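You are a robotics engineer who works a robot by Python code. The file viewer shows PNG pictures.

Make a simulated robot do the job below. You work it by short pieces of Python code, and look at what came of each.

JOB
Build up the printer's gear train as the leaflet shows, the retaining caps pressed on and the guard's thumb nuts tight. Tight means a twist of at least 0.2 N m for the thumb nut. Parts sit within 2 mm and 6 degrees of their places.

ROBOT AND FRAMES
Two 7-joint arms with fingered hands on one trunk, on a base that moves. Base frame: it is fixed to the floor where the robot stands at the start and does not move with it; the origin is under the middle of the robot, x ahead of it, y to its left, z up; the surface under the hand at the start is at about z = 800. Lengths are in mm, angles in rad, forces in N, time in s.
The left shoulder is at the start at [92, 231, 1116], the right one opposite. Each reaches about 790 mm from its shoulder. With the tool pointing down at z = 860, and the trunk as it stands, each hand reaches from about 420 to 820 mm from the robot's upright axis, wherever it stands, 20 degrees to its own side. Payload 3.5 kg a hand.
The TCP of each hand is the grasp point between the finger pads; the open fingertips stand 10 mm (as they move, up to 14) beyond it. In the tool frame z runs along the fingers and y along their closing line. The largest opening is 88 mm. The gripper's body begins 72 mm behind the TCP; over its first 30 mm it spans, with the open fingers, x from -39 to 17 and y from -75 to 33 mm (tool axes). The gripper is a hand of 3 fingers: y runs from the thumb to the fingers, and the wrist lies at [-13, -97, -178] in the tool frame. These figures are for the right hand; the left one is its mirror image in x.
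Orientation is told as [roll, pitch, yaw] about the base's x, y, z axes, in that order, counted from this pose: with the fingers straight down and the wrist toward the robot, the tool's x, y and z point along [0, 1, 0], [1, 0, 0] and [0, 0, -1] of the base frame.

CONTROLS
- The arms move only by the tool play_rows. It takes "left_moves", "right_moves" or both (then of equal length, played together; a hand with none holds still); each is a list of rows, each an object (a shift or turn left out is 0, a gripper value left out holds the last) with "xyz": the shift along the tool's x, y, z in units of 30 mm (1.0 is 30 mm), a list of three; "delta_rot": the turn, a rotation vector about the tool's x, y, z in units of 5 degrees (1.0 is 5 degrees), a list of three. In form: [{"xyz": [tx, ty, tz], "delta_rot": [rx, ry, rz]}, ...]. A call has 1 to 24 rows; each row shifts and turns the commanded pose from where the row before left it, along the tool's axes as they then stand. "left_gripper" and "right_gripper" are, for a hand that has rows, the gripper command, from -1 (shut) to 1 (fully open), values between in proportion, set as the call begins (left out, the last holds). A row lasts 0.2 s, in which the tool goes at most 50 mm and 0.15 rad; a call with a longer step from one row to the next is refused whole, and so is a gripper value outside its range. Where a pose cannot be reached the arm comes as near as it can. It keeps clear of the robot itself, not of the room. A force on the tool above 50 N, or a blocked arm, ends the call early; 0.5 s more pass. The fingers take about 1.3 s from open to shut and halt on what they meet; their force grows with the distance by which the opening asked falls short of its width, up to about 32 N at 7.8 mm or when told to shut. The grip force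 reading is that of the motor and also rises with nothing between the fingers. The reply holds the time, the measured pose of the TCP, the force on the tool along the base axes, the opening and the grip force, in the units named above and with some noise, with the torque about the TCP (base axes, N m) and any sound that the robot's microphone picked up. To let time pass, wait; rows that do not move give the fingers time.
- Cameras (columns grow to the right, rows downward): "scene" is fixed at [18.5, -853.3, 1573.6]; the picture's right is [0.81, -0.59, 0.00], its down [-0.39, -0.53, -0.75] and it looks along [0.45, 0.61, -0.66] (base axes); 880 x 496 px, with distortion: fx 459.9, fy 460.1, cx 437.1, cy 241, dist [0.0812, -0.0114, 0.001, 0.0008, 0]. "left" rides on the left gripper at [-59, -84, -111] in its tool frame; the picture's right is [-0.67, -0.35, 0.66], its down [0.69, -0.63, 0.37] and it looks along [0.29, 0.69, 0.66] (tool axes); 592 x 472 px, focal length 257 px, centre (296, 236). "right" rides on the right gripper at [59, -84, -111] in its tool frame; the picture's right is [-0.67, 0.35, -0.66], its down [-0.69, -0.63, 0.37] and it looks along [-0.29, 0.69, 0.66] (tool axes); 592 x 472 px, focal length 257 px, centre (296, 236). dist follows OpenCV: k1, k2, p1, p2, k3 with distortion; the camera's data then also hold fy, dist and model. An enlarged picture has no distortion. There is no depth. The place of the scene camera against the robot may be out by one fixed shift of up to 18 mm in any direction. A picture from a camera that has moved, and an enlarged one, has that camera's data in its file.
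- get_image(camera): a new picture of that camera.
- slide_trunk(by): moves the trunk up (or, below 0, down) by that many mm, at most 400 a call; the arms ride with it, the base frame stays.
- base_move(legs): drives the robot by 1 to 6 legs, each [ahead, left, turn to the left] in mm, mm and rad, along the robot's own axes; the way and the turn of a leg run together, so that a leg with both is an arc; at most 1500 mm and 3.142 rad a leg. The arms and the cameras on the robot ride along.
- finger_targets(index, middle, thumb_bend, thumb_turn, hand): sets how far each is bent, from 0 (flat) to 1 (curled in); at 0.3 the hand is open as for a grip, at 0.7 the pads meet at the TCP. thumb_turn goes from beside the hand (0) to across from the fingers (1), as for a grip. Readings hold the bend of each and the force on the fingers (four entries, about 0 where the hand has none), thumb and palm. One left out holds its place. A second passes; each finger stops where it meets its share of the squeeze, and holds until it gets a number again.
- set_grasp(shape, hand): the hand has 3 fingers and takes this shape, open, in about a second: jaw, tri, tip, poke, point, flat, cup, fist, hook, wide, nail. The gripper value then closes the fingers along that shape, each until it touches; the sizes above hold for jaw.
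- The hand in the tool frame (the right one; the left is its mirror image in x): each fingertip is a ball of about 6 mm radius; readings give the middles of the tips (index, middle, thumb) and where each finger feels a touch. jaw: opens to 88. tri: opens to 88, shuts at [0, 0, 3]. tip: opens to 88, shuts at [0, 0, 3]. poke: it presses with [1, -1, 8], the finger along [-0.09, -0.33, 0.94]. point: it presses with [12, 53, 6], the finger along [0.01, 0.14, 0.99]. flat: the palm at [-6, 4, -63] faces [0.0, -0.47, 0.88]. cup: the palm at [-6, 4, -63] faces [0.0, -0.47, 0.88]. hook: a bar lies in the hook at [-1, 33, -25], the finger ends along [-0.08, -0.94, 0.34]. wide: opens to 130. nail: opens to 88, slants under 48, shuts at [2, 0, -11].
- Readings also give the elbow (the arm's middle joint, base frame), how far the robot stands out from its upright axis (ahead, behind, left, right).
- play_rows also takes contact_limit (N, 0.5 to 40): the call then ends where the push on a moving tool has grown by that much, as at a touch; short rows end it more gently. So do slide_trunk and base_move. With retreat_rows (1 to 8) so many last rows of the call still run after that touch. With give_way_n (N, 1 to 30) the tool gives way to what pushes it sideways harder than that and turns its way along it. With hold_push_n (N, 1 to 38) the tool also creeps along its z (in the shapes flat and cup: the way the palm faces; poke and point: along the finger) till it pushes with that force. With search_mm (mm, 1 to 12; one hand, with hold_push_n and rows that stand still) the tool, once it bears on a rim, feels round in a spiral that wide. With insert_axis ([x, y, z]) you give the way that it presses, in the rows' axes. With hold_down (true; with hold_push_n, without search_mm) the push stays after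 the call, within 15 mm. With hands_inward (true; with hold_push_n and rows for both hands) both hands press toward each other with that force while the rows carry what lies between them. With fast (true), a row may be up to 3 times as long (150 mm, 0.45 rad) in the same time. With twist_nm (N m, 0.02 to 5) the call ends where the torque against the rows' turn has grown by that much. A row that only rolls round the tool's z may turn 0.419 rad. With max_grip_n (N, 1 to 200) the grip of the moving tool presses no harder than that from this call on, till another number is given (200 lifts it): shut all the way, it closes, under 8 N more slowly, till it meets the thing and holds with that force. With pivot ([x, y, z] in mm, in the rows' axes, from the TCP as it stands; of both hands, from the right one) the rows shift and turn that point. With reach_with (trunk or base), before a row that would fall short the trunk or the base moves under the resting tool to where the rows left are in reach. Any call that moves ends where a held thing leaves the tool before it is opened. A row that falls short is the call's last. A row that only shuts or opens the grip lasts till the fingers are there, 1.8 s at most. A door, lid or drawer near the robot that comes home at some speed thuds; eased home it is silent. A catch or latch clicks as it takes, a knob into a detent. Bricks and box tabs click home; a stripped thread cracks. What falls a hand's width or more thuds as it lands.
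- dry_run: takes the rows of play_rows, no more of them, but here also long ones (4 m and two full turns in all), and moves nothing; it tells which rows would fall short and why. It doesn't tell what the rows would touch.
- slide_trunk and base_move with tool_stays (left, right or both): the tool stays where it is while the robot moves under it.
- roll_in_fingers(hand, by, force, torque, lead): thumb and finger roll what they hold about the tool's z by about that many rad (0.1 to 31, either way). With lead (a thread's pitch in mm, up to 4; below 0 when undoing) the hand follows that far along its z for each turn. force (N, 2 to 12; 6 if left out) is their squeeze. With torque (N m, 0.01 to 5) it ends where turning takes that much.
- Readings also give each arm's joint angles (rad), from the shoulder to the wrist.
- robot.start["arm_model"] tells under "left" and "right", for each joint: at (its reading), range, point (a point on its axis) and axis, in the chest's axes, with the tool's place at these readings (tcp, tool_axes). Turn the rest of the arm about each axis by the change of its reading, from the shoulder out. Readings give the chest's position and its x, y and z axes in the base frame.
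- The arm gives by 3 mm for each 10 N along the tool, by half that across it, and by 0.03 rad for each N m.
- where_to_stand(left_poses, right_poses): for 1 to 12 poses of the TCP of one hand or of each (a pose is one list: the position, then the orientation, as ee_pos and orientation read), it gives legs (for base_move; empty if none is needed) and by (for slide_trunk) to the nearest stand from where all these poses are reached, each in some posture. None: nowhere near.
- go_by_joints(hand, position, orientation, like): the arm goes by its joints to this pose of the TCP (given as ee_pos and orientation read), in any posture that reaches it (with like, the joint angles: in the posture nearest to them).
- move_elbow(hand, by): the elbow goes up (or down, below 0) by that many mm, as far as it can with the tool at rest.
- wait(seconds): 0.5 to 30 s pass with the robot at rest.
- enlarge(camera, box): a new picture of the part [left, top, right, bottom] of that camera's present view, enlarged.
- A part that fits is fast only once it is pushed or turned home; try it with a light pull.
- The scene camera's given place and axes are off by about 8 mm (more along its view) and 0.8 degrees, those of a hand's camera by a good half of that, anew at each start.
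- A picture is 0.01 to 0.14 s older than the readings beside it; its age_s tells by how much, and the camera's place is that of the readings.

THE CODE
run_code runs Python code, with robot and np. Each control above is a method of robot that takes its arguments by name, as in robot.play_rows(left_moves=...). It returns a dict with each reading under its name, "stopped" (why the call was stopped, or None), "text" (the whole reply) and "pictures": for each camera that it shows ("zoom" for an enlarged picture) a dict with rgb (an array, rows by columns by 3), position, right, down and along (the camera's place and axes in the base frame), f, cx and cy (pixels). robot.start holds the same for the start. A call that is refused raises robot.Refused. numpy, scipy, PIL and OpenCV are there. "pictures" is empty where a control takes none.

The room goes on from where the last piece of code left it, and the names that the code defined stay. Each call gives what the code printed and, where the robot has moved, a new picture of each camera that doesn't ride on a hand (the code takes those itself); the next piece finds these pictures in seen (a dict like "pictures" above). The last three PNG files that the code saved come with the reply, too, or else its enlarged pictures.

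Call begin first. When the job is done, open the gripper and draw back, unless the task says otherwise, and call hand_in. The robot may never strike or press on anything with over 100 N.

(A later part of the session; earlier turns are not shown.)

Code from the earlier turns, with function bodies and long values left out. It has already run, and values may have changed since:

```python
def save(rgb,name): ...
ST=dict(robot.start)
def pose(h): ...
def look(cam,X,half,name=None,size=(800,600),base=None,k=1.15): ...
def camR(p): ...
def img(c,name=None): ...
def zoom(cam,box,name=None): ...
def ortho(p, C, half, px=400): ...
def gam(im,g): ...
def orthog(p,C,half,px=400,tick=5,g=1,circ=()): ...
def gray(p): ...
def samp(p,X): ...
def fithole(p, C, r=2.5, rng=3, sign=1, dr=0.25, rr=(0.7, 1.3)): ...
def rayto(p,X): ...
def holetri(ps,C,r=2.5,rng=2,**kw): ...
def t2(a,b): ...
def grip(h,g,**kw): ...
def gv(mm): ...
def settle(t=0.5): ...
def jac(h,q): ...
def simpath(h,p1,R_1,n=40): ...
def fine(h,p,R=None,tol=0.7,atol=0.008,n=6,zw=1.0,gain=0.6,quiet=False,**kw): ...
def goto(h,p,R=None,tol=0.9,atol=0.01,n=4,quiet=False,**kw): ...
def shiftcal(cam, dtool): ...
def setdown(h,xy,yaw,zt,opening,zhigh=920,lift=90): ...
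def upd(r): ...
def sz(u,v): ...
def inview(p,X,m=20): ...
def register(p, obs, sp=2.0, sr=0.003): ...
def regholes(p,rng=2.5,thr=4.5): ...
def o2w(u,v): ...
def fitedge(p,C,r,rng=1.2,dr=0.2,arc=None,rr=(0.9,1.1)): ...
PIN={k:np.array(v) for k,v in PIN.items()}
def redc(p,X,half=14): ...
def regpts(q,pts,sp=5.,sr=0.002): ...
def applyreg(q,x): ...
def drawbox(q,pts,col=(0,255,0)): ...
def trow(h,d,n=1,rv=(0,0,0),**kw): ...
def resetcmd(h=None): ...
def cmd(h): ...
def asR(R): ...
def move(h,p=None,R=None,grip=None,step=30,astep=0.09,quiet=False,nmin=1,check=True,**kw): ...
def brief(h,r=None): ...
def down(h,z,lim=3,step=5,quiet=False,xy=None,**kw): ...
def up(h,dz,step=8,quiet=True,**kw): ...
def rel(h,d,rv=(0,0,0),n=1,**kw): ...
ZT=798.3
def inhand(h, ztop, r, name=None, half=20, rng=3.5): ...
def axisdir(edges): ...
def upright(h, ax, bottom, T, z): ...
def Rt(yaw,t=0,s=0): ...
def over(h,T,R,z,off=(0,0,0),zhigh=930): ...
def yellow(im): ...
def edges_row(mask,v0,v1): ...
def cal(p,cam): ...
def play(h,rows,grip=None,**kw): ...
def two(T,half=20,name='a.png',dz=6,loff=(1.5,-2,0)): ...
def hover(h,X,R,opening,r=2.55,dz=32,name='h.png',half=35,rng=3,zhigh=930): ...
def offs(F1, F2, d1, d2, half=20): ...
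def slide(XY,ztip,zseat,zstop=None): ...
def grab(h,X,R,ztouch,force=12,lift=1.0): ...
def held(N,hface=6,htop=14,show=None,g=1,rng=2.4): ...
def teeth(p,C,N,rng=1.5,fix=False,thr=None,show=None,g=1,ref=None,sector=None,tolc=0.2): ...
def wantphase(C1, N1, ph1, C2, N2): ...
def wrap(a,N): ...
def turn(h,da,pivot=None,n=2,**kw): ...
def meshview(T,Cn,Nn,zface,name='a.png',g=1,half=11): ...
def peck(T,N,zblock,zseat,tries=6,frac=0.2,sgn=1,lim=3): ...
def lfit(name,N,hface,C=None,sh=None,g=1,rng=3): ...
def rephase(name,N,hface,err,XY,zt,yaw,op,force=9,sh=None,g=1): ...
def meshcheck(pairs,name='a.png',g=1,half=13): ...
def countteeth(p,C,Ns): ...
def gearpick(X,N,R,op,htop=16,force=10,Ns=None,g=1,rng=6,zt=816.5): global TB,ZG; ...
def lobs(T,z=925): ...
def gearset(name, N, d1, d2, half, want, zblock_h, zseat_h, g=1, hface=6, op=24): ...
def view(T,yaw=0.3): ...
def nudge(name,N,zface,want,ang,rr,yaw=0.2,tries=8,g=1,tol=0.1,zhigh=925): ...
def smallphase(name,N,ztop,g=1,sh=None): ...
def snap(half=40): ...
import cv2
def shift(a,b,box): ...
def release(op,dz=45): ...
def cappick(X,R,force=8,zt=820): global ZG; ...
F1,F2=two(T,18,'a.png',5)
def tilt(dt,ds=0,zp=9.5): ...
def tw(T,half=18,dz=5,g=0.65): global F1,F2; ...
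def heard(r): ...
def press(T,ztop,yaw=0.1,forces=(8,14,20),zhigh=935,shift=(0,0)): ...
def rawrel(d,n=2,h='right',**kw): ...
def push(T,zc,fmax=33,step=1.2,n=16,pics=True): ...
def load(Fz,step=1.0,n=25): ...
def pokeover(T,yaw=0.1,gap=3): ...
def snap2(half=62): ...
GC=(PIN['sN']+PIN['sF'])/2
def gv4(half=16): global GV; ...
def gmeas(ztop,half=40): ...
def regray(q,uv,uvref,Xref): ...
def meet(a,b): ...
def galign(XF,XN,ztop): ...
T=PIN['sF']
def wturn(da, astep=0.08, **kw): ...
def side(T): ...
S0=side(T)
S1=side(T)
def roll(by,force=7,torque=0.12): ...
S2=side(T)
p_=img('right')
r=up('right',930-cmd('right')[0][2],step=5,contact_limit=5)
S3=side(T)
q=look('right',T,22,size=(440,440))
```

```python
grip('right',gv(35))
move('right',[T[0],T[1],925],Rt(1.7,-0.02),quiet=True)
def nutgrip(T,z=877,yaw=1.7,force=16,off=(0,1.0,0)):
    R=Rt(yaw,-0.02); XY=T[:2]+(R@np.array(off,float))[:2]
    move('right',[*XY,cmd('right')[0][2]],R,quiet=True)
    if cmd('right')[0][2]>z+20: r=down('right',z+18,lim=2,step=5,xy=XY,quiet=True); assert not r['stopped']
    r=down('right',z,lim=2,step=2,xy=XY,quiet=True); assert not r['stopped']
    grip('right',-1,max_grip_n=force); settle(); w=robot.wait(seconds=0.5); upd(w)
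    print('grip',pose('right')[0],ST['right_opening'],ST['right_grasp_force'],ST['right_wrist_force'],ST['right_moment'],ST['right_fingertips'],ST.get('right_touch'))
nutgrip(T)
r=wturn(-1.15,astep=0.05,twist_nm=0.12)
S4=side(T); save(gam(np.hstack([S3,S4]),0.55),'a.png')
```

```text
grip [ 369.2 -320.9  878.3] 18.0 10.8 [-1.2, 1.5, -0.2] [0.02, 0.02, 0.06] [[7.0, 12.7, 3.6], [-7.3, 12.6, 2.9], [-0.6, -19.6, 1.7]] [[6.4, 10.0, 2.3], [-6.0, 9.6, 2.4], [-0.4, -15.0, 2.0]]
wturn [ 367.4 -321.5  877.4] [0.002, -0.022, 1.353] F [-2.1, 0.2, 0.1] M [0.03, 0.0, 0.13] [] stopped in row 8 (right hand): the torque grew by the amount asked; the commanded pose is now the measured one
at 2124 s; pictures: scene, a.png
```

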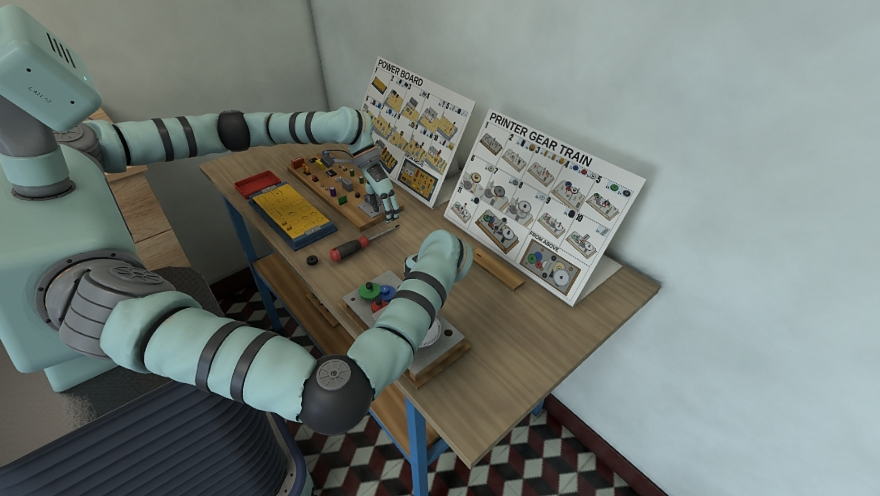

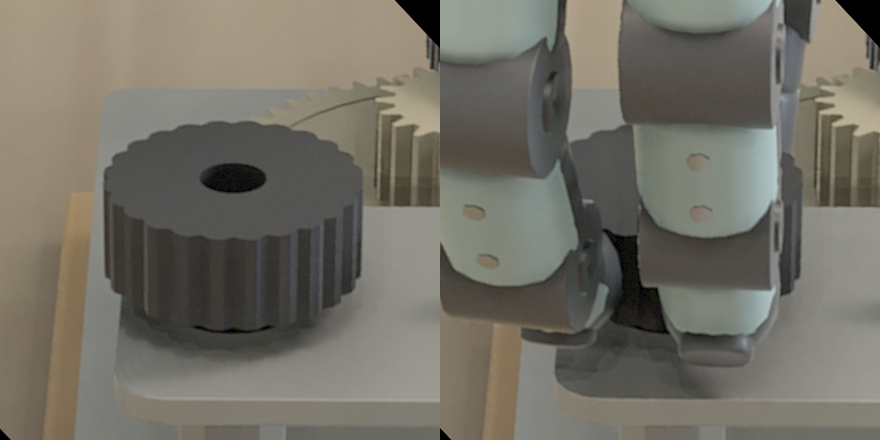

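```python
grip('right',-1,max_grip_n=28); settle(); upd(robot.wait(seconds=0.5)); print(ST['right_grasp_force'],ST['right_finger forces'],ST['right_moment'],ST['right_wrist_force'])
def tighten(target=0.32,da=0.04,n=16,ymin=0.55):
    log=[]
    for i in range(n):
        R=pose('right')[1]; w=R.T@np.array([0,0,-da/2]); F=np.array(ST['right_wrist_force']); d=R.T@(np.clip(F*[0.08,0.08,0.1],-0.4,0.4)*(np.abs(F)>1.5))/30/2
        r=robot.play_rows(right_moves=[{'xyz':list(map(float,d)),'delta_rot':list(map(float,w/np.radians(5)))}]*2); upd(r); h=heard(r)
        Ms=[ST['right_moment'][2]]
        w_=robot.wait(seconds=0.5); upd(w_); h+=heard(w_); Ms.append(ST['right_moment'][2])
        print(i,ST['right_orientation'][2],'Mz',Ms,'F',ST['right_wrist_force'],'gf',ST['right_grasp_force'],h,r['stopped']); log.append(np.mean(Ms))
        if h or r['stopped'] or np.mean(Ms)>=target or ST['right_orientation'][2]<ymin: break
    resetcmd(); return log
K0=look('right',T+[0,0,3],22,size=(440,440))['rgb']
log=tighten(n=10)
K1=look('right',T+[0,0,3],22,size=(440,440))['rgb']
save(gam(np.hstack([K0,K1,side(T)]),0.55),'a.png')
```

```text
27.7 [18.4, 21.6, 0.1, 0.0, 26.4, 0.0] [-0.01, -0.01, 0.09] [4.5, 0.4, 1.1]
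0 1.312 Mz [0.06, 0.07] F [1.6, -0.3, 2.5] gf 27.7 [] None
1 1.275 Mz [0.03, 0.03] F [2.6, -1.4, 0.5] gf 27.9 [] None
2 1.232 Mz [0.1, 0.08] F [4.3, 1.3, 0.0] gf 27.8 [] None
3 1.191 Mz [0.15, 0.1] F [2.6, -2.4, 0.5] gf 28.3 [] None
4 1.155 Mz [0.15, 0.12] F [1.2, -3.1, 0.3] gf 28.2 [] None
5 1.113 Mz [0.1, 0.1] F [1.8, -0.3, -0.1] gf 27.6 [] None
6 1.075 Mz [0.13, 0.18] F [-1.4, -0.6, 1.0] gf 28.0 [] None
7 1.035 Mz [0.21, 0.21] F [1.3, -2.4, -0.8] gf 28.1 [] None
8 0.997 Mz [0.23, 0.19] F [2.0, -2.1, -0.8] gf 28.1 [] None
9 0.956 Mz [0.19, 0.23] F [2.4, 1.8, -0.1] gf 28.4 [] None
at 2137 s; pictures: scene, a.png
```

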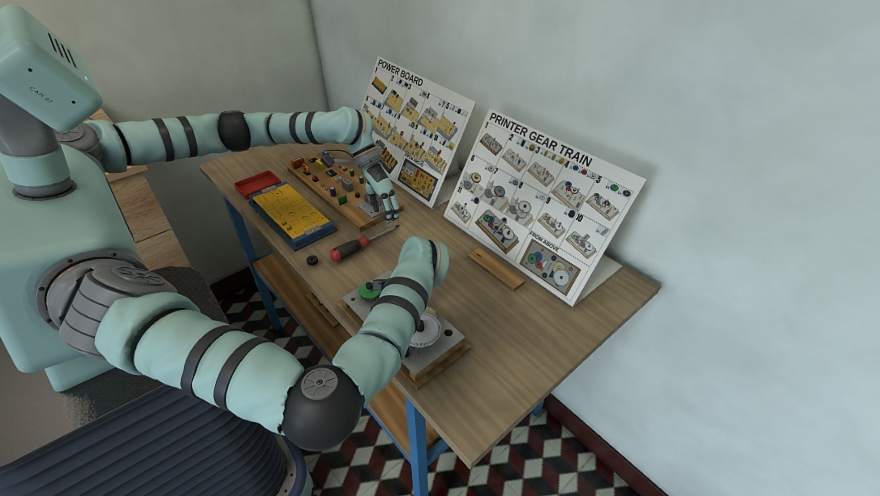

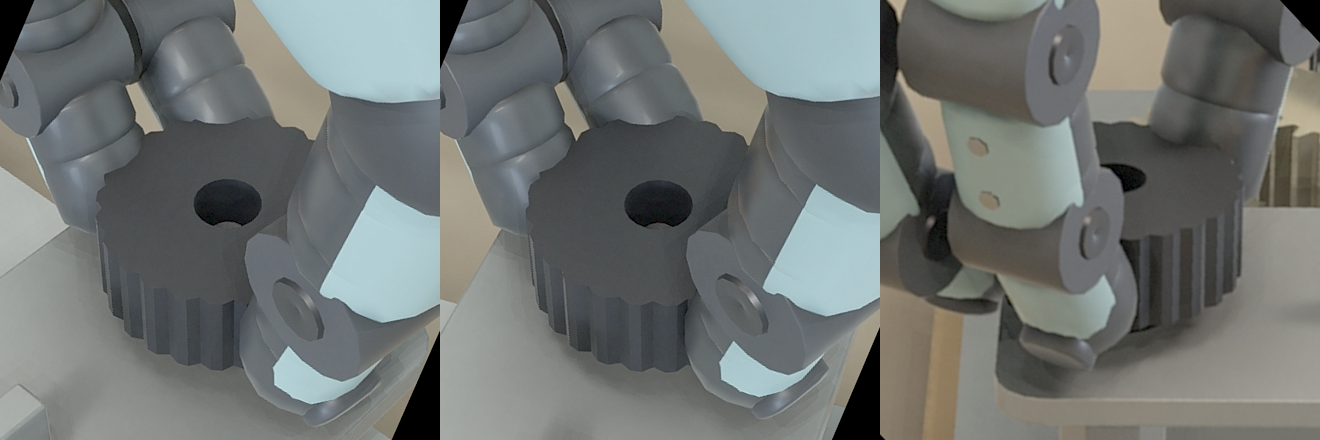

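```python
log=tighten(target=0.32,n=9)
K2=look('right',T+[0,0,3],22,size=(440,440))['rgb']
save(gam(np.hstack([K1,K2,side(T)]),0.55),'a.png')
```

```text
0 0.913 Mz [0.19, 0.17] F [7.2, -0.5, 0.5] gf 28.2 [] None
1 0.868 Mz [0.14, 0.02] F [6.1, -5.3, 0.1] gf 27.7 [] None
2 0.832 Mz [0.16, 0.19] F [5.0, -1.7, -0.2] gf 27.7 [] None
3 0.794 Mz [0.26, 0.12] F [3.7, -5.2, -0.6] gf 27.9 [] None
4 0.757 Mz [0.18, 0.2] F [5.2, -3.9, 0.2] gf 27.7 [] None
5 0.72 Mz [0.26, 0.22] F [2.7, -4.7, 0.5] gf 27.7 [] None
6 0.677 Mz [0.25, 0.22] F [0.0, -5.2, 0.3] gf 28.2 [] None
7 0.639 Mz [0.26, 0.26] F [0.5, -4.5, 1.6] gf 28.2 [] None
8 0.592 Mz [0.21, 0.3] F [0.3, -3.5, 0.3] gf 28.1 [] None
at 2148 s; pictures: scene, a.png
```

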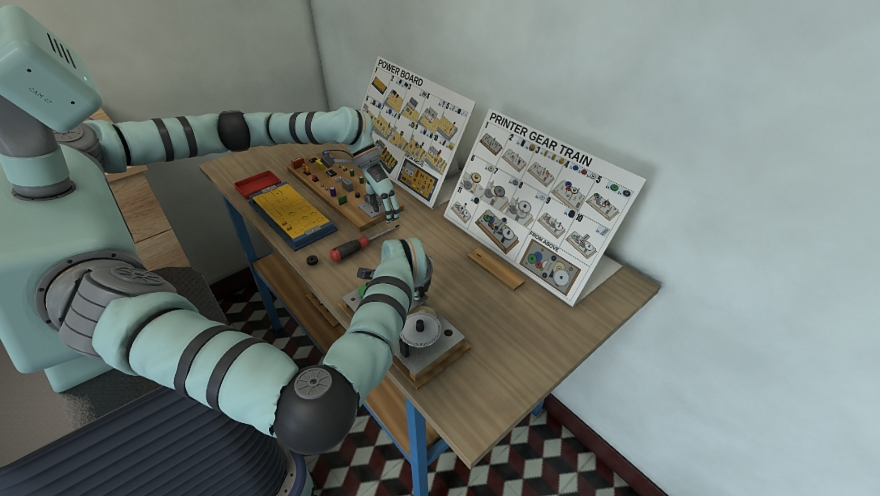

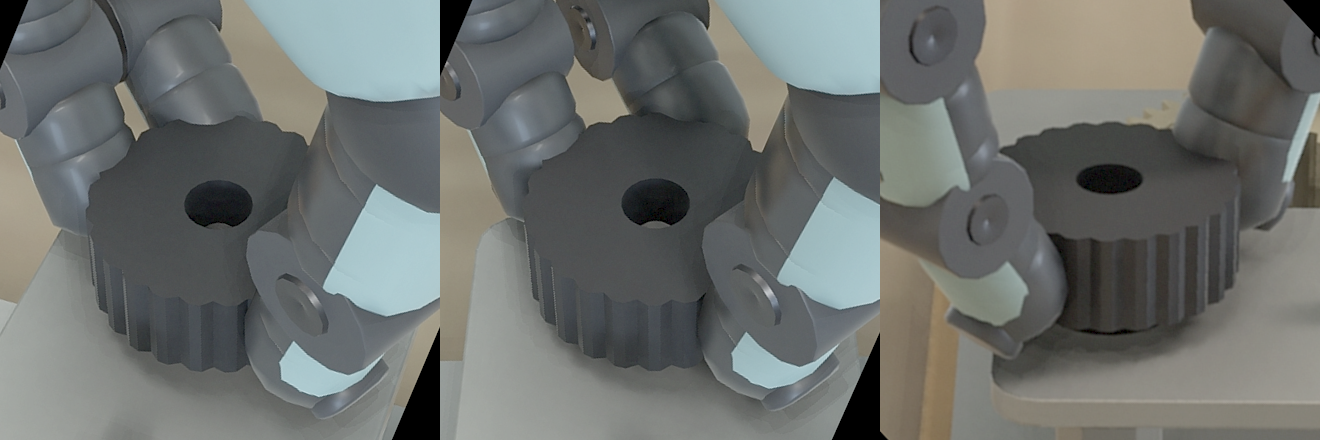

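```python
def nutphase(T,ztop=876,cam='left'):
    X=np.array([T[0],T[1],ztop])+([1,-1.5,0] if cam=='left' else [0,0,0]); q=look(cam,X,20)
    f=fithole(q['raw'],X,3.2,4,rr=(0.9,1.1)); th=np.linspace(0,2*np.pi,720,endpoint=False)
    return q,f
grip('right',gv(35)); settle(); resetcmd()
up('right',25,step=5)
move('right',[T[0]+15,T[1]-20,925],Rt(0.5,0),quiet=True); settle()
q=look('right',T+[0,0,5],20); f=fithole(q['raw'],T+[0,0,5],3.2,4,rr=(0.9,1.1)); print(f)
NA=gam(ortho(q['raw'],f[0],16,500),0.6); save(np.hstack([NA,cv2.resize(gam(side(T),0.55),(500,500))]),'a.png')
```

```text
(array([ 368.9, -323.1,  876. ]), np.float64(3.2800000000000002), np.float32(3.292683))
at 2153 s; pictures: scene, a.png
```

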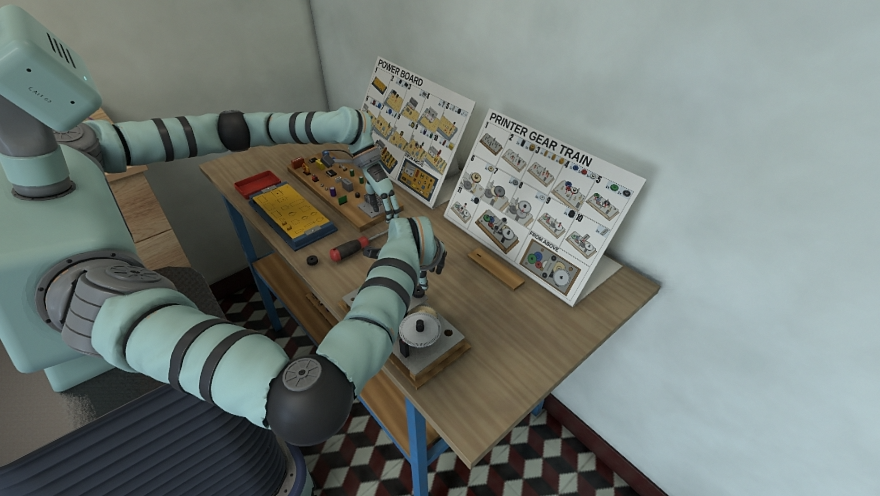

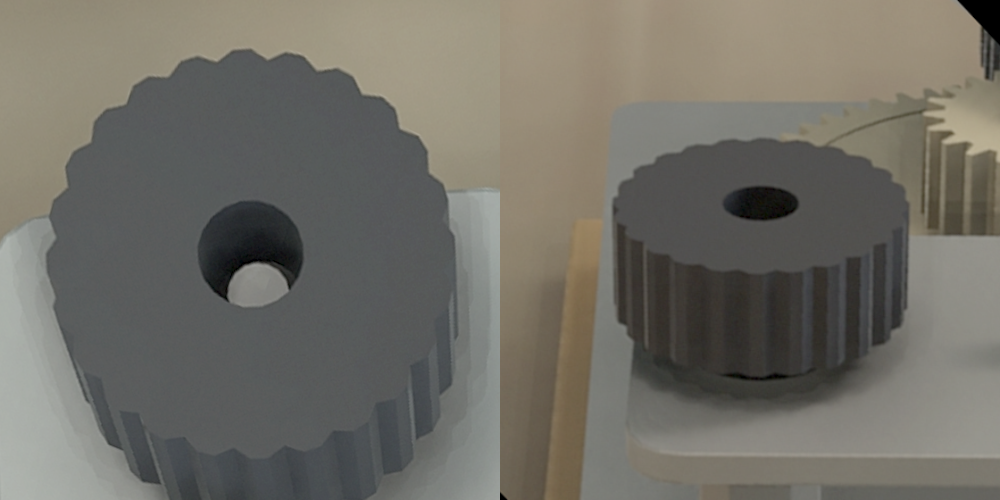

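```python
def knurl(T,sector=(0.75,2.5)):
    X=np.array([T[0],T[1],876.]); q=look('right',X,18)['raw']; f=fithole(q,X,3.25,3,rr=(0.95,1.05)); C=f[0]
    yaw=ST['right_orientation'][2]; th=yaw+np.linspace(*sector,220); rs=np.linspace(11.6,13.9,47)
    U=np.c_[np.cos(th),np.sin(th),0*th]; V=samp(q,C+U[:,None]*rs[None,:,None]); V=V-np.median(V[:,:4])
    from scipy.ndimage import gaussian_filter1d
    G=np.abs(gaussian_filter1d(V,2,axis=1,order=1)); re=rs[G.argmax(1)]
    A=np.c_[np.ones_like(th),np.cos(th),np.sin(th),np.cos(26*th),np.sin(26*th)]
    c=np.linalg.lstsq(A,re,rcond=None)[0]; return round(np.arctan2(c[4],c[3])/26,3),round(np.hypot(c[3],c[4]),2)
print(knurl(T),knurl(T,(-1.5,1.0)))
def tighten(T,target=0.32,da=0.05,n=16,ymin=0.55):
    log=[]
    for i in range(n):
        R=pose('right')[1]; w=R.T@np.array([0,0,-da/2]); F=np.array(ST['right_wrist_force']); d=R.T@(np.clip(F*[0.1,0.1,0.1],-0.5,0.5)*(np.abs(F)>1.5))/30/2
        r=robot.play_rows(right_moves=[{'xyz':list(map(float,d)),'delta_rot':list(map(float,w/np.radians(5)))}]*2); upd(r); h=heard(r)
        Ms=[ST['right_moment'][2]]
        w_=robot.wait(seconds=0.5); upd(w_); h+=heard(w_); Ms.append(ST['right_moment'][2])
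        print(i,ST['right_orientation'][2],'Mz',Ms,'F',ST['right_wrist_force'],'gf',ST['right_grasp_force'],'nut',knurl(T),h,r['stopped']); log.append(np.mean(Ms))
        if h or r['stopped'] or np.mean(Ms)>=target or ST['right_orientation'][2]<ymin: break
    resetcmd(); return log
move('right',[T[0],T[1],925],Rt(1.6,-0.02),quiet=True)
nutgrip(T,z=875.5,yaw=1.6,force=30,off=(0,1.5,0)); print(knurl(T))
log=tighten(T,n=14)
K2=look('right',T+[0,0,3],22,size=(440,440))['rgb']
save(gam(np.hstack([K1,K2,side(T)]),0.55),'a.png')
```

```text
(np.float64(0.004), np.float64(0.11)) (np.float64(-0.009), np.float64(0.0))
grip [ 369.9 -322.6  875.4] 16.6 21.3 [-1.5, -0.8, -0.3] [0.02, -0.02, 0.0] [[6.7, 13.5, 2.9], [-8.2, 12.6, 3.3], [0.7, -16.4, 2.2]] [[5.5, 9.0, 3.0], [-6.0, 10.8, 2.5], [0.3, -12.6, 1.6]]
(np.float64(0.054), np.float64(0.09))
0 1.552 Mz [-0.03, -0.07] F [0.3, -1.4, 0.1] gf 30.1 nut (np.float64(0.06), np.float64(0.05)) [] None
1 1.5 Mz [-0.03, -0.05] F [-1.0, 1.5, -0.1] gf 29.9 nut (np.float64(0.087), np.float64(0.04)) [] None
2 1.448 Mz [0.0, 0.04] F [-2.6, -4.7, 0.0] gf 30.1 nut (np.float64(0.008), np.float64(0.26)) [] None
3 1.395 Mz [-0.09, -0.09] F [10.3, -0.9, 1.2] gf 29.8 nut (np.float64(-0.103), np.float64(0.08)) [] None
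4 1.344 Mz [-0.04, -0.06] F [10.4, -2.7, -0.3] gf 29.9 nut (np.float64(-0.065), np.float64(0.11)) [] None
5 1.298 Mz [-0.08, -0.08] F [10.2, -1.7, 0.7] gf 30.1 nut (np.float64(-0.087), np.float64(0.15)) [] None
6 1.248 Mz [-0.11, -0.08] F [8.9, -2.8, 0.7] gf 30.3 nut (np.float64(0.022), np.float64(0.1)) [] None
7 1.206 Mz [0.01, 0.13] F [9.6, -3.4, 1.4] gf 29.9 nut (np.float64(-0.047), np.float64(0.12)) [] None
8 1.155 Mz [0.23, 0.14] F [10.5, -1.7, -0.8] gf 29.9 nut (np.float64(-0.061), np.float64(0.14)) [] None
9 1.093 Mz [-0.06, -0.14] F [14.2, -7.8, 0.6] gf 29.7 nut (np.float64(-0.052), np.float64(0.15)) [] None
10 1.055 Mz [0.03, 0.04] F [12.6, -8.5, -0.5] gf 29.6 nut (np.float64(-0.05), np.float64(0.16)) [] None
11 1.002 Mz [0.05, 0.08] F [10.1, -8.5, 0.0] gf 29.9 nut (np.float64(-0.055), np.float64(0.14)) [] None
12 0.952 Mz [-0.04, -0.03] F [8.4, -8.6, -0.4] gf 30.0 nut (np.float64(-0.052), np.float64(0.1)) [] None
13 0.907 Mz [0.13, 0.18] F [7.2, -8.2, 0.9] gf 29.8 nut (np.float64(-0.097), np.float64(0.1)) [] None
at 2181 s; pictures: scene, a.png
```

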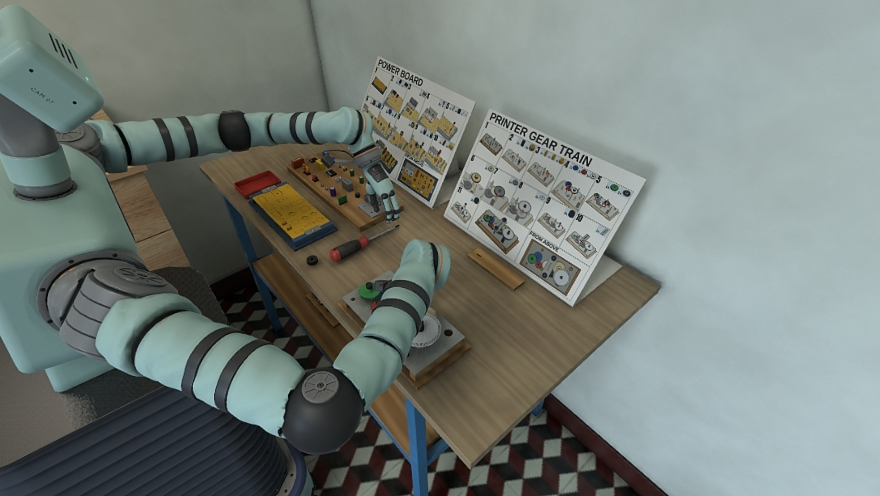

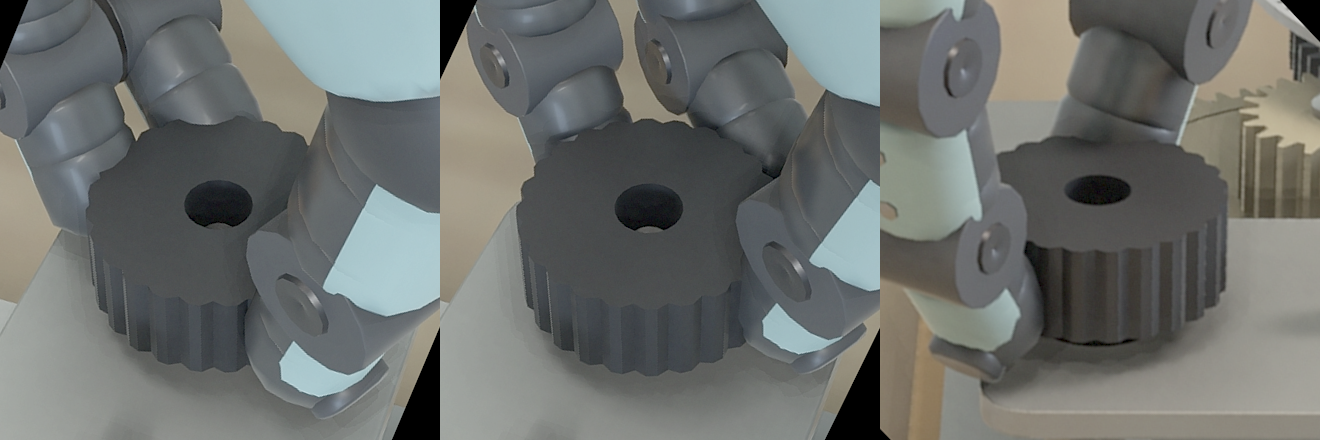

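```python
print(ST['right_fingertips'],pose('right')[0])
grip('right',gv(40)); settle(); resetcmd(); brief('right')
r=up('right',25,step=4,contact_limit=5); print(r['stopped'])
move('right',[T[0]+15,T[1]-20,925],Rt(0.5,0),quiet=True); settle()
q=look('right',T+[0,0,5],20); f=fithole(q['raw'],T+[0,0,5],3.2,4,rr=(0.9,1.1)); print(f)
NB=gam(ortho(q['raw'],f[0],16,500),0.6); save(np.hstack([NA,NB,cv2.resize(gam(side(T),0.55),(500,500))]),'a.png')
z=zoom('scene',[330,260,490,400]); save(z['rgb'],'b.png')
```

```text
[[7.5, 14.7, 2.6], [-7.7, 4.5, 1.9], [-1.0, -12.2, 0.9]] [ 374.8 -328.9  873.9]
right pos=[ 375.4 -328.2  875.6] cmd=[ 375.4 -328.2  875.6] o=[-0.003, -0.025, 0.905] F=[ 0.1 -0.3  0.3] open=40.3 gf=0.0 q=[ 1.   1.4 -0.8  1.8  2.  -1.  -0.1] stop=None
None
(array([ 368.7, -323.6,  876. ]), np.float64(3.5200000000000005), np.float32(3.241216))
at 2188 s; pictures: scene, a.png, b.png
```

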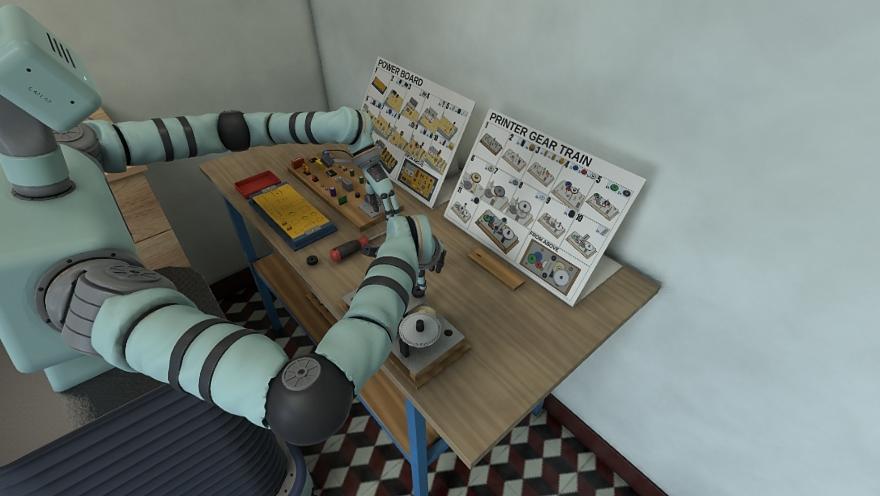

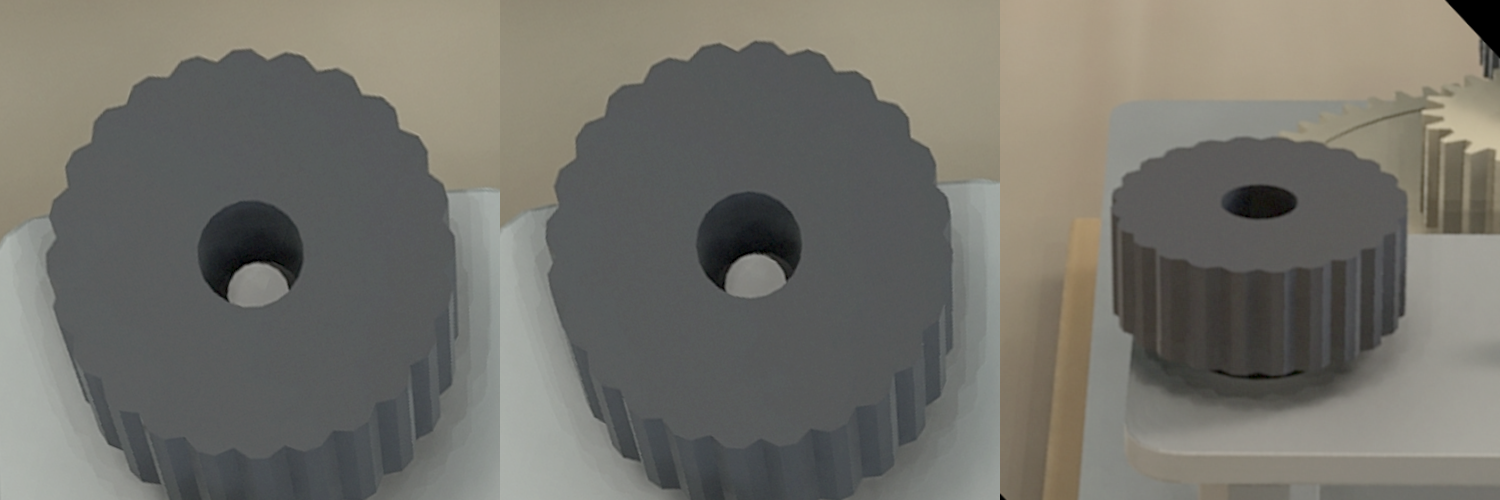

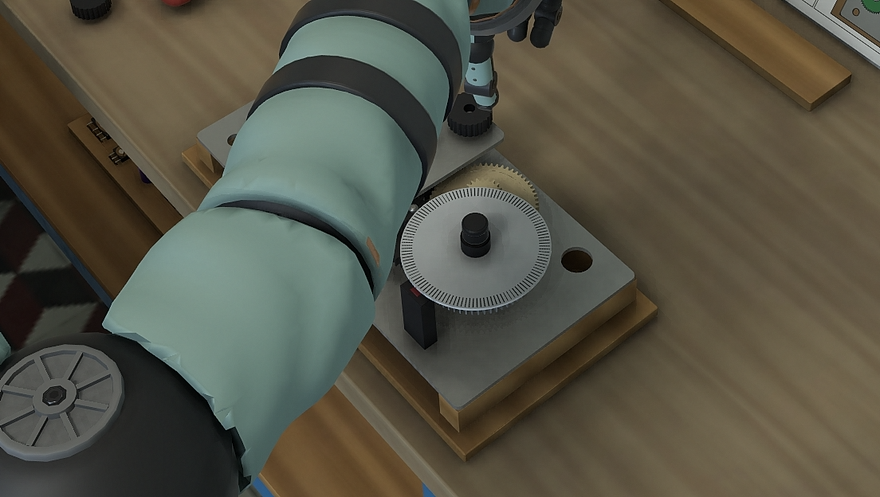

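```python
def tighten(T,target=0.32,da=0.06,n=12,ymin=0.6):
    log=[]
    for i in range(n):
        R=pose('right')[1]; w=R.T@np.array([0,0,-da/2])
        r=robot.play_rows(right_moves=[{'delta_rot':list(map(float,w/np.radians(5)))}]*2); upd(r); h=heard(r)
        M=ST['right_moment'][2]
        print(i,ST['right_orientation'][2],'Mz',M,'F',ST['right_wrist_force'],'gf',ST['right_grasp_force'],'nut',*knurl(T),pose('right')[0][:2],h,r['stopped']); log.append(M)
        if h or r['stopped'] or M>=target or ST['right_orientation'][2]<ymin or np.linalg.norm(ST['right_wrist_force'])>16: break
    resetcmd(); return log
grip('right',gv(35))
move('right',[T[0],T[1],925],Rt(1.6,-0.02),quiet=True)
nutgrip(T,z=876,yaw=1.6,force=24,off=(0,0,0)); print(knurl(T))
log=tighten(T,n=10)
K2=look('right',T+[0,0,3],22,size=(440,440))['rgb']
save(gam(np.hstack([K2,side(T)]),0.55),'a.png'); print(ST['right_fingertips'],ST['right_finger forces'])
```

```text
grip [ 369.7 -323.9  876. ] 17.7 16.8 [0.4, -1.0, -0.1] [0.0, -0.01, -0.01] [[7.1, 14.0, 3.3], [-7.7, 14.4, 2.4], [0.6, -16.1, 1.9]] [[5.8, 11.0, 2.9], [-7.1, 11.3, 2.8], [-0.6, -12.5, 2.6]]
(np.float64(-0.07), np.float64(0.04))
0 1.541 Mz 0.03 F [-0.3, -0.4, 0.1] gf 16.9 nut -0.044 0.07 [ 368.8 -323.7] [] None
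1 1.481 Mz 0.08 F [-2.0, -0.6, 0.2] gf 24.2 nut -0.048 0.11 [ 368.7 -323.6] [] None
2 1.424 Mz 0.11 F [1.6, 0.8, 0.6] gf 24.0 nut -0.045 0.08 [ 369.4 -322.4] [] None
3 1.363 Mz 0.14 F [2.0, 0.4, -0.3] gf 23.7 nut -0.055 0.14 [ 369.2 -322.3] [] None
4 1.306 Mz 0.24 F [1.1, -1.0, 0.8] gf 23.8 nut -0.095 0.09 [ 369.1 -322.2] [] None
5 1.246 Mz 0.25 F [2.2, -1.4, 0.3] gf 24.0 nut 0.025 0.14 [ 368.3 -323.4] [] None
6 1.188 Mz 0.27 F [2.5, -0.9, -0.1] gf 24.2 nut -0.028 0.11 [ 368.3 -323.4] [] None
7 1.123 Mz 0.05 F [4.2, 10.3, -5.1] gf 23.7 nut -0.074 0.08 [ 368.4 -317.7] [] None
8 1.124 Mz 0.04 F [8.2, 9.9, -2.4] gf 23.6 nut -0.074 0.13 [ 371.4 -316. ] [] stopped in row 1 (right hand): the held thing left the tool; the commanded pose is now the measured one
[[5.1, 8.3, 2.8], [-7.2, 6.0, 2.6], [13.6, 8.5, -6.1]] [0.1, 10.8, 0.0, 0.0, 0.1, 0.0]
at 2209 s; pictures: scene, a.png
```

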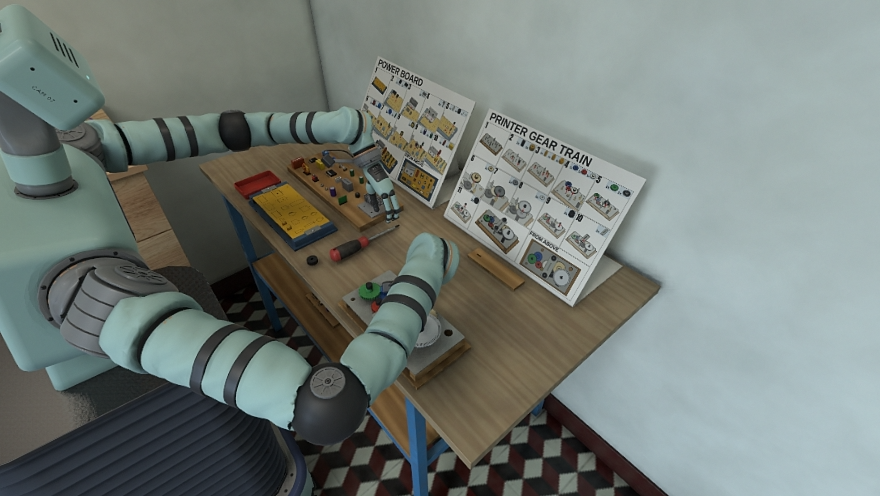

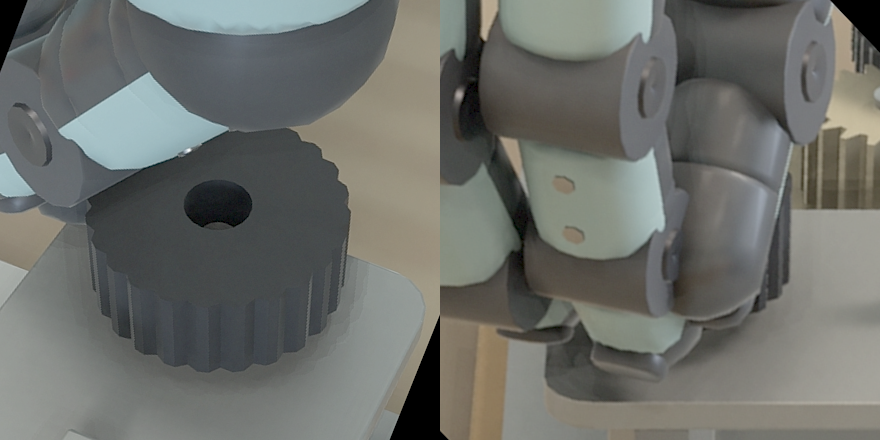

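```python
print(pose('right')[0],ST['right_wrist_force'])
rawrel([2.5,4,0],n=3); settle(); print(pose('right')[0],ST['right_wrist_force'],ST['right_fingertips']); resetcmd()
r=up('right',35,step=3,contact_limit=8); print(r['stopped'])
grip('right',1); settle(); upd(robot.wait(seconds=1)); print(ST['right_fingertips'],ST['right_bend'])
move('right',[T[0]+15,T[1]-20,925],Rt(0.5,0),quiet=True); settle()
q=look('right',T+[0,0,5],20); f=fithole(q['raw'],T+[0,0,5],3.2,4,rr=(0.9,1.1)); print(f)
NC=gam(ortho(q['raw'],f[0],16,500),0.6); save(np.hstack([NB,NC,cv2.resize(gam(side(T),0.55),(500,500))]),'a.png')
```

```text
[ 371.4 -316.   877. ] [8.2, 9.9, -2.4]
[ 373.4 -312.3  875.8] [7.5, 7.1, -1.2] [[8.7, 4.4, 3.4], [-6.9, 1.6, 2.7], [14.7, 6.9, -4.3]]
None
[[6.7, 50.3, 1.7], [-7.9, 50.5, 2.4], [0.5, -50.2, 1.2]] [0.3, 0.3, 0.34, 0.97]
(array([ 368.3, -322.9,  876. ]), np.float64(3.5200000000000005), np.float32(3.389371))
at 2223 s; pictures: scene, a.png
```

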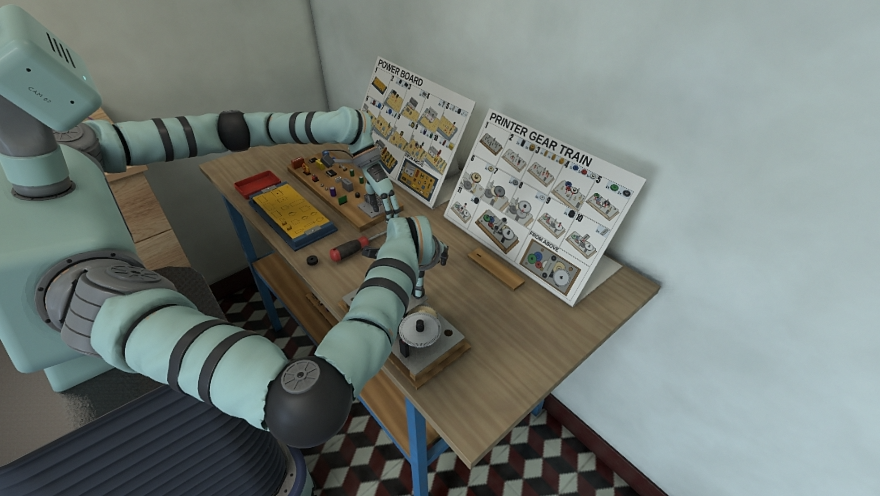

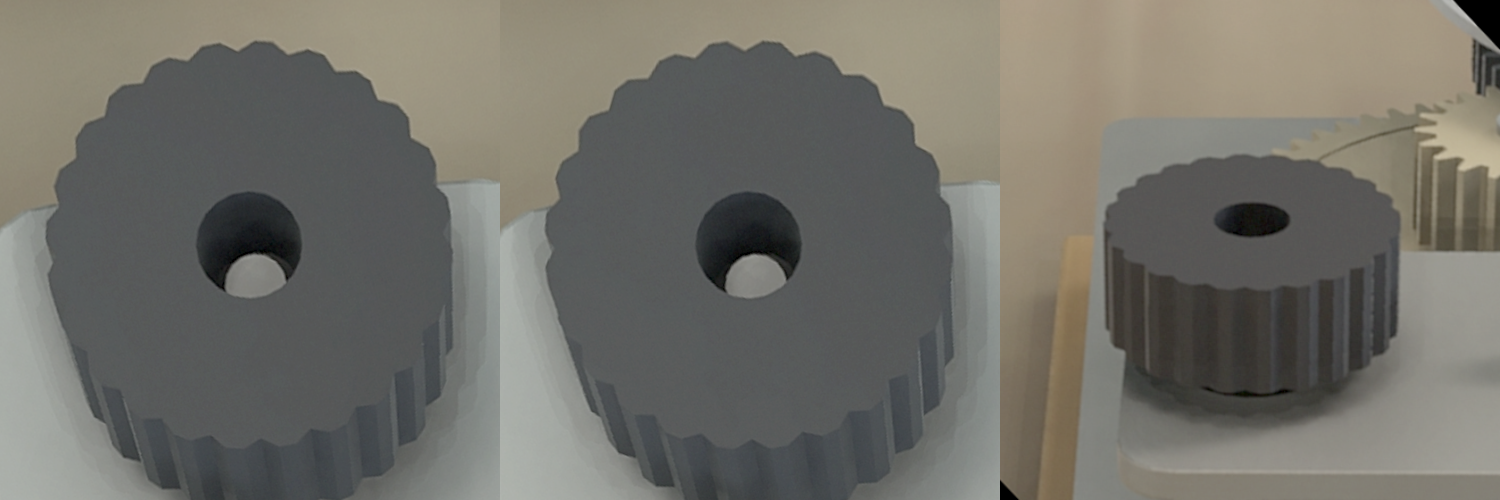

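```python
up('left',85,step=15)
move('left',[400,140,1010],[0,0,-1.0],quiet=True); settle()
grip('right',gv(36))
R_=Rt(1.1,-0.04)
move('right',[300,-150,940],R_,quiet=True); move('right',[272,-45,930],R_,quiet=True); r=down('right',885,lim=2,step=6); settle()
N1=look('right',np.array([255,-25,808.]),80,size=(800,700))
save(gam(orthog(N1['raw'],np.array([255,-25,813.]),80,900),0.7),'a.png')
```

```text
right pos=[271.5 -47.2 885.9] cmd=[271.6 -45.4 885.3] o=[-0.004, -0.034, 1.102] F=[-0.5  0.6 -0.1] open=36.6 gf=0.2 q=[ 1.3  0.8 -1.1  2.1  1.4 -1.2  0.8] stop=None
at 2237 s; pictures: scene, a.png
```

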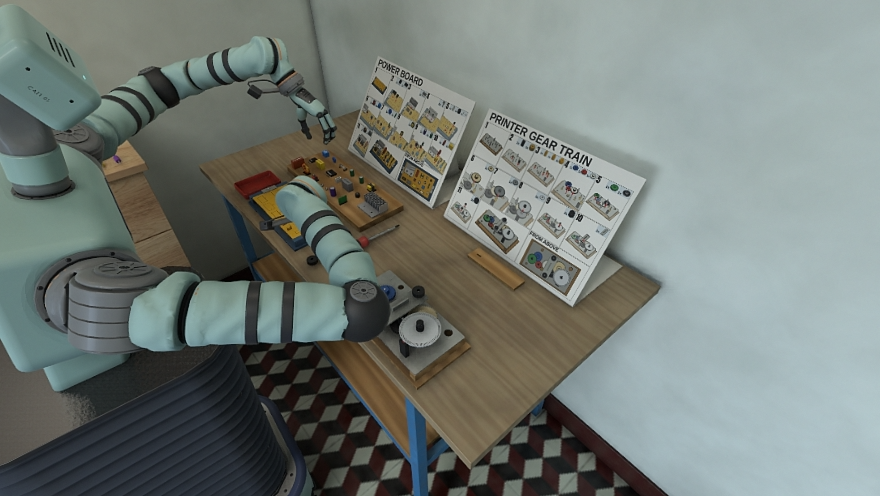

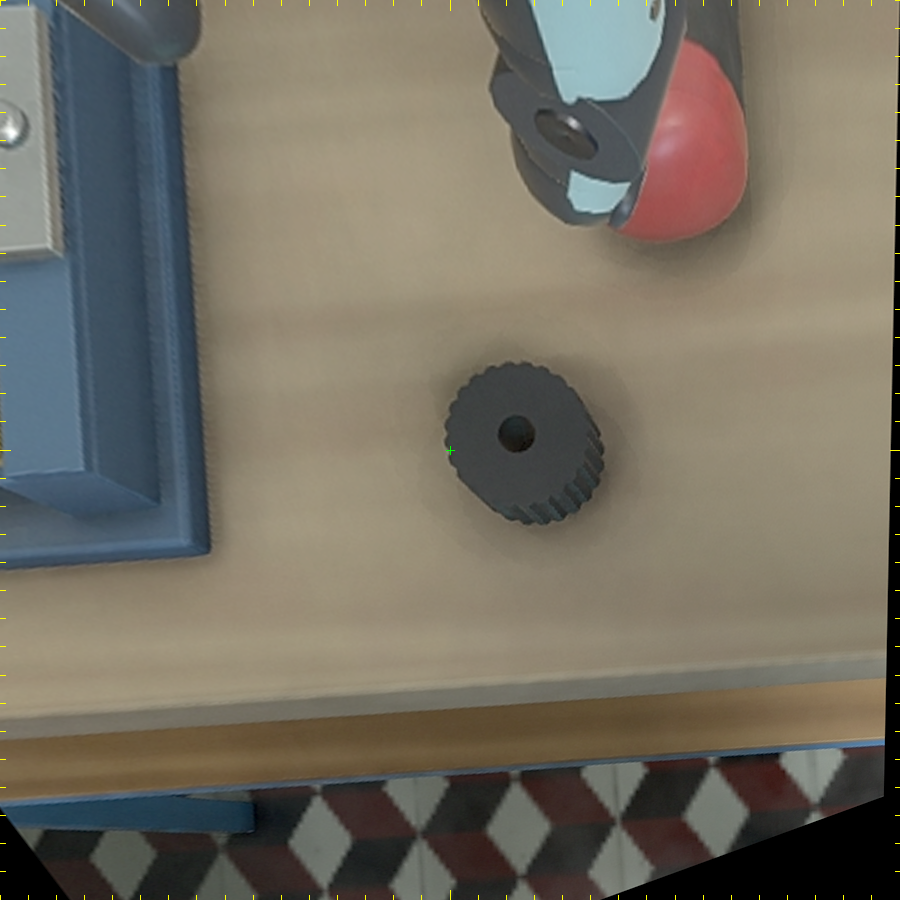

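```python
R_=Rt(1.0,-0.04)
f,q=hover('right',[258,-36.7,813.3],R_,38,r=3.3,half=22,dz=34,rng=3,name='h.png')
assert f[2]>2 and abs(f[1]-3.3)<0.35
grab('right',f[0],R_,811,force=9,lift=2.5); ZG=cmd('right')[0][2]
up('right',14,step=3); settle(); save(gam(snap(28),0.6),'b.png'); brief('right')
```

```text
hover [263.96 -44.   846.79] (array([257.4, -37.1, 813.3]), np.float64(3.3), np.float32(3.8388298))
touch 810.8921422248601 [None, None, [2.9, -28.4, 9.7]]
right pos=[258.4 -37.  813.9] cmd=[257.4 -37.2 813.4] o=[0.001, -0.036, 1.002] F=[-0.3 -0.4  0.8] open=20.2 gf=8.7 q=[ 1.2  0.7 -1.2  2.1  1.1 -1.2  1. ] stop=None
[[7.2, 15.6, 2.7], [-8.3, 16.3, 2.7], [-0.1, -17.3, 2.8]] [[6.2, 12.2, 3.5], [-6.9, 12.2, 2.9], [0.8, -12.3, 3.8]]
right pos=[259.8 -35.9 826.3] cmd=[257.7 -37.1 827.1] o=[0.001, -0.036, 1.002] F=[-0.1 -0.9  0.6] open=20.8 gf=8.4 q=[ 1.2  0.7 -1.2  2.1  1.1 -1.3  1. ] stop=None
at 2250 s; pictures: scene, h.png, b.png
```

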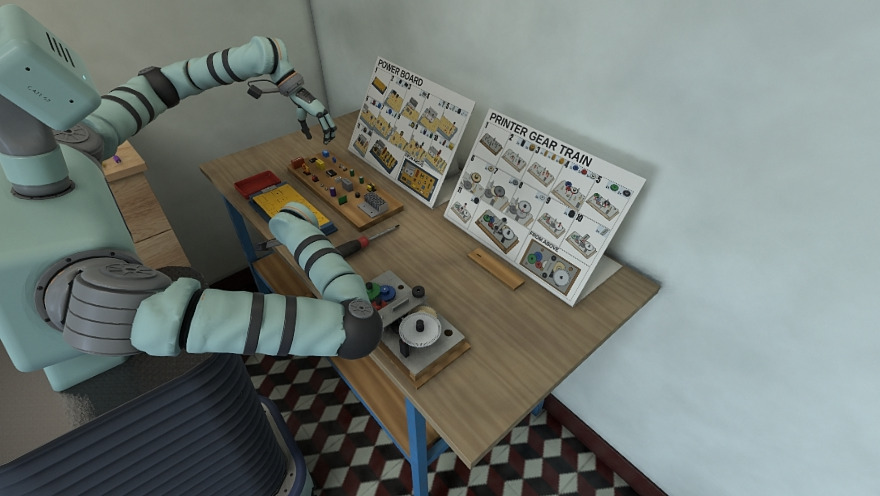

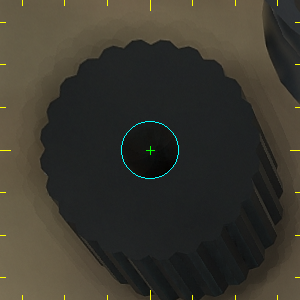

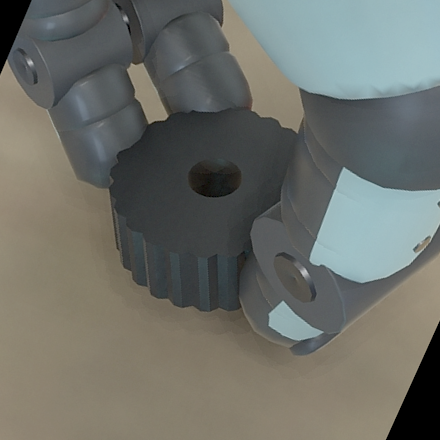

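```python
up('right',930-cmd('right')[0][2],step=10)
T=PIN['sN']; R_=Rt(0.95,-0.04); NZ=ZG-ZT
XY=T[:2]+[-0.5,0.8]
move('right',[*XY,930],R_,step=16,quiet=True)
r=down('right',T[2]+NZ+6,lim=2,step=4,xy=XY); settle()
move('left',[295,-90,1000],[0,0,-1.45],quiet=True); move('left',[295,-105,915],[0,0,-1.45],step=15,quiet=True); settle()
tw(T,22,6)
```

```text
right pos=[ 276.7 -327.4  892.6] cmd=[ 276.  -329.   892.2] o=[-0.005, -0.035, 0.953] F=[-0.6  0.3  0.1] open=20.8 gf=8.4 q=[ 0.8  1.7 -0.8  2.2  2.  -0.8 -0.2] stop=None
at 2265 s; pictures: scene, a.png
```

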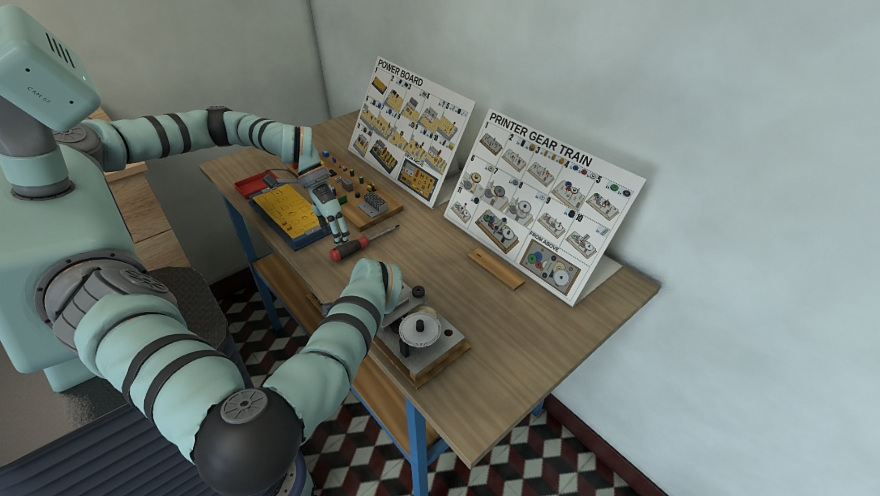

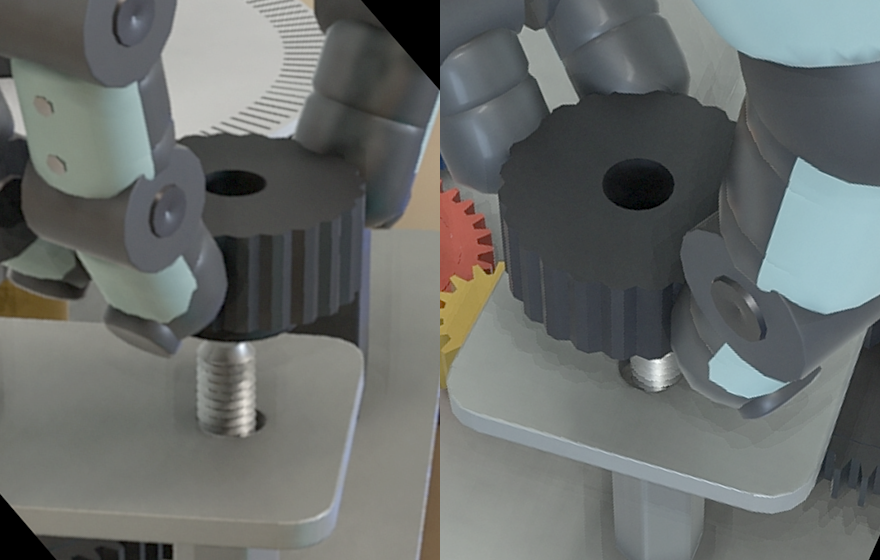

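```python
o=offs(F1,F2,7,-19,22)*0.85
p=cmd('right')[0].copy(); p[:2]-=o; p[2]-=2
move('right',p,quiet=True); settle(); tw(T,22,6)
```

```text
offset [-1.02  1.63]
at 2267 s; pictures: scene, a.png
```

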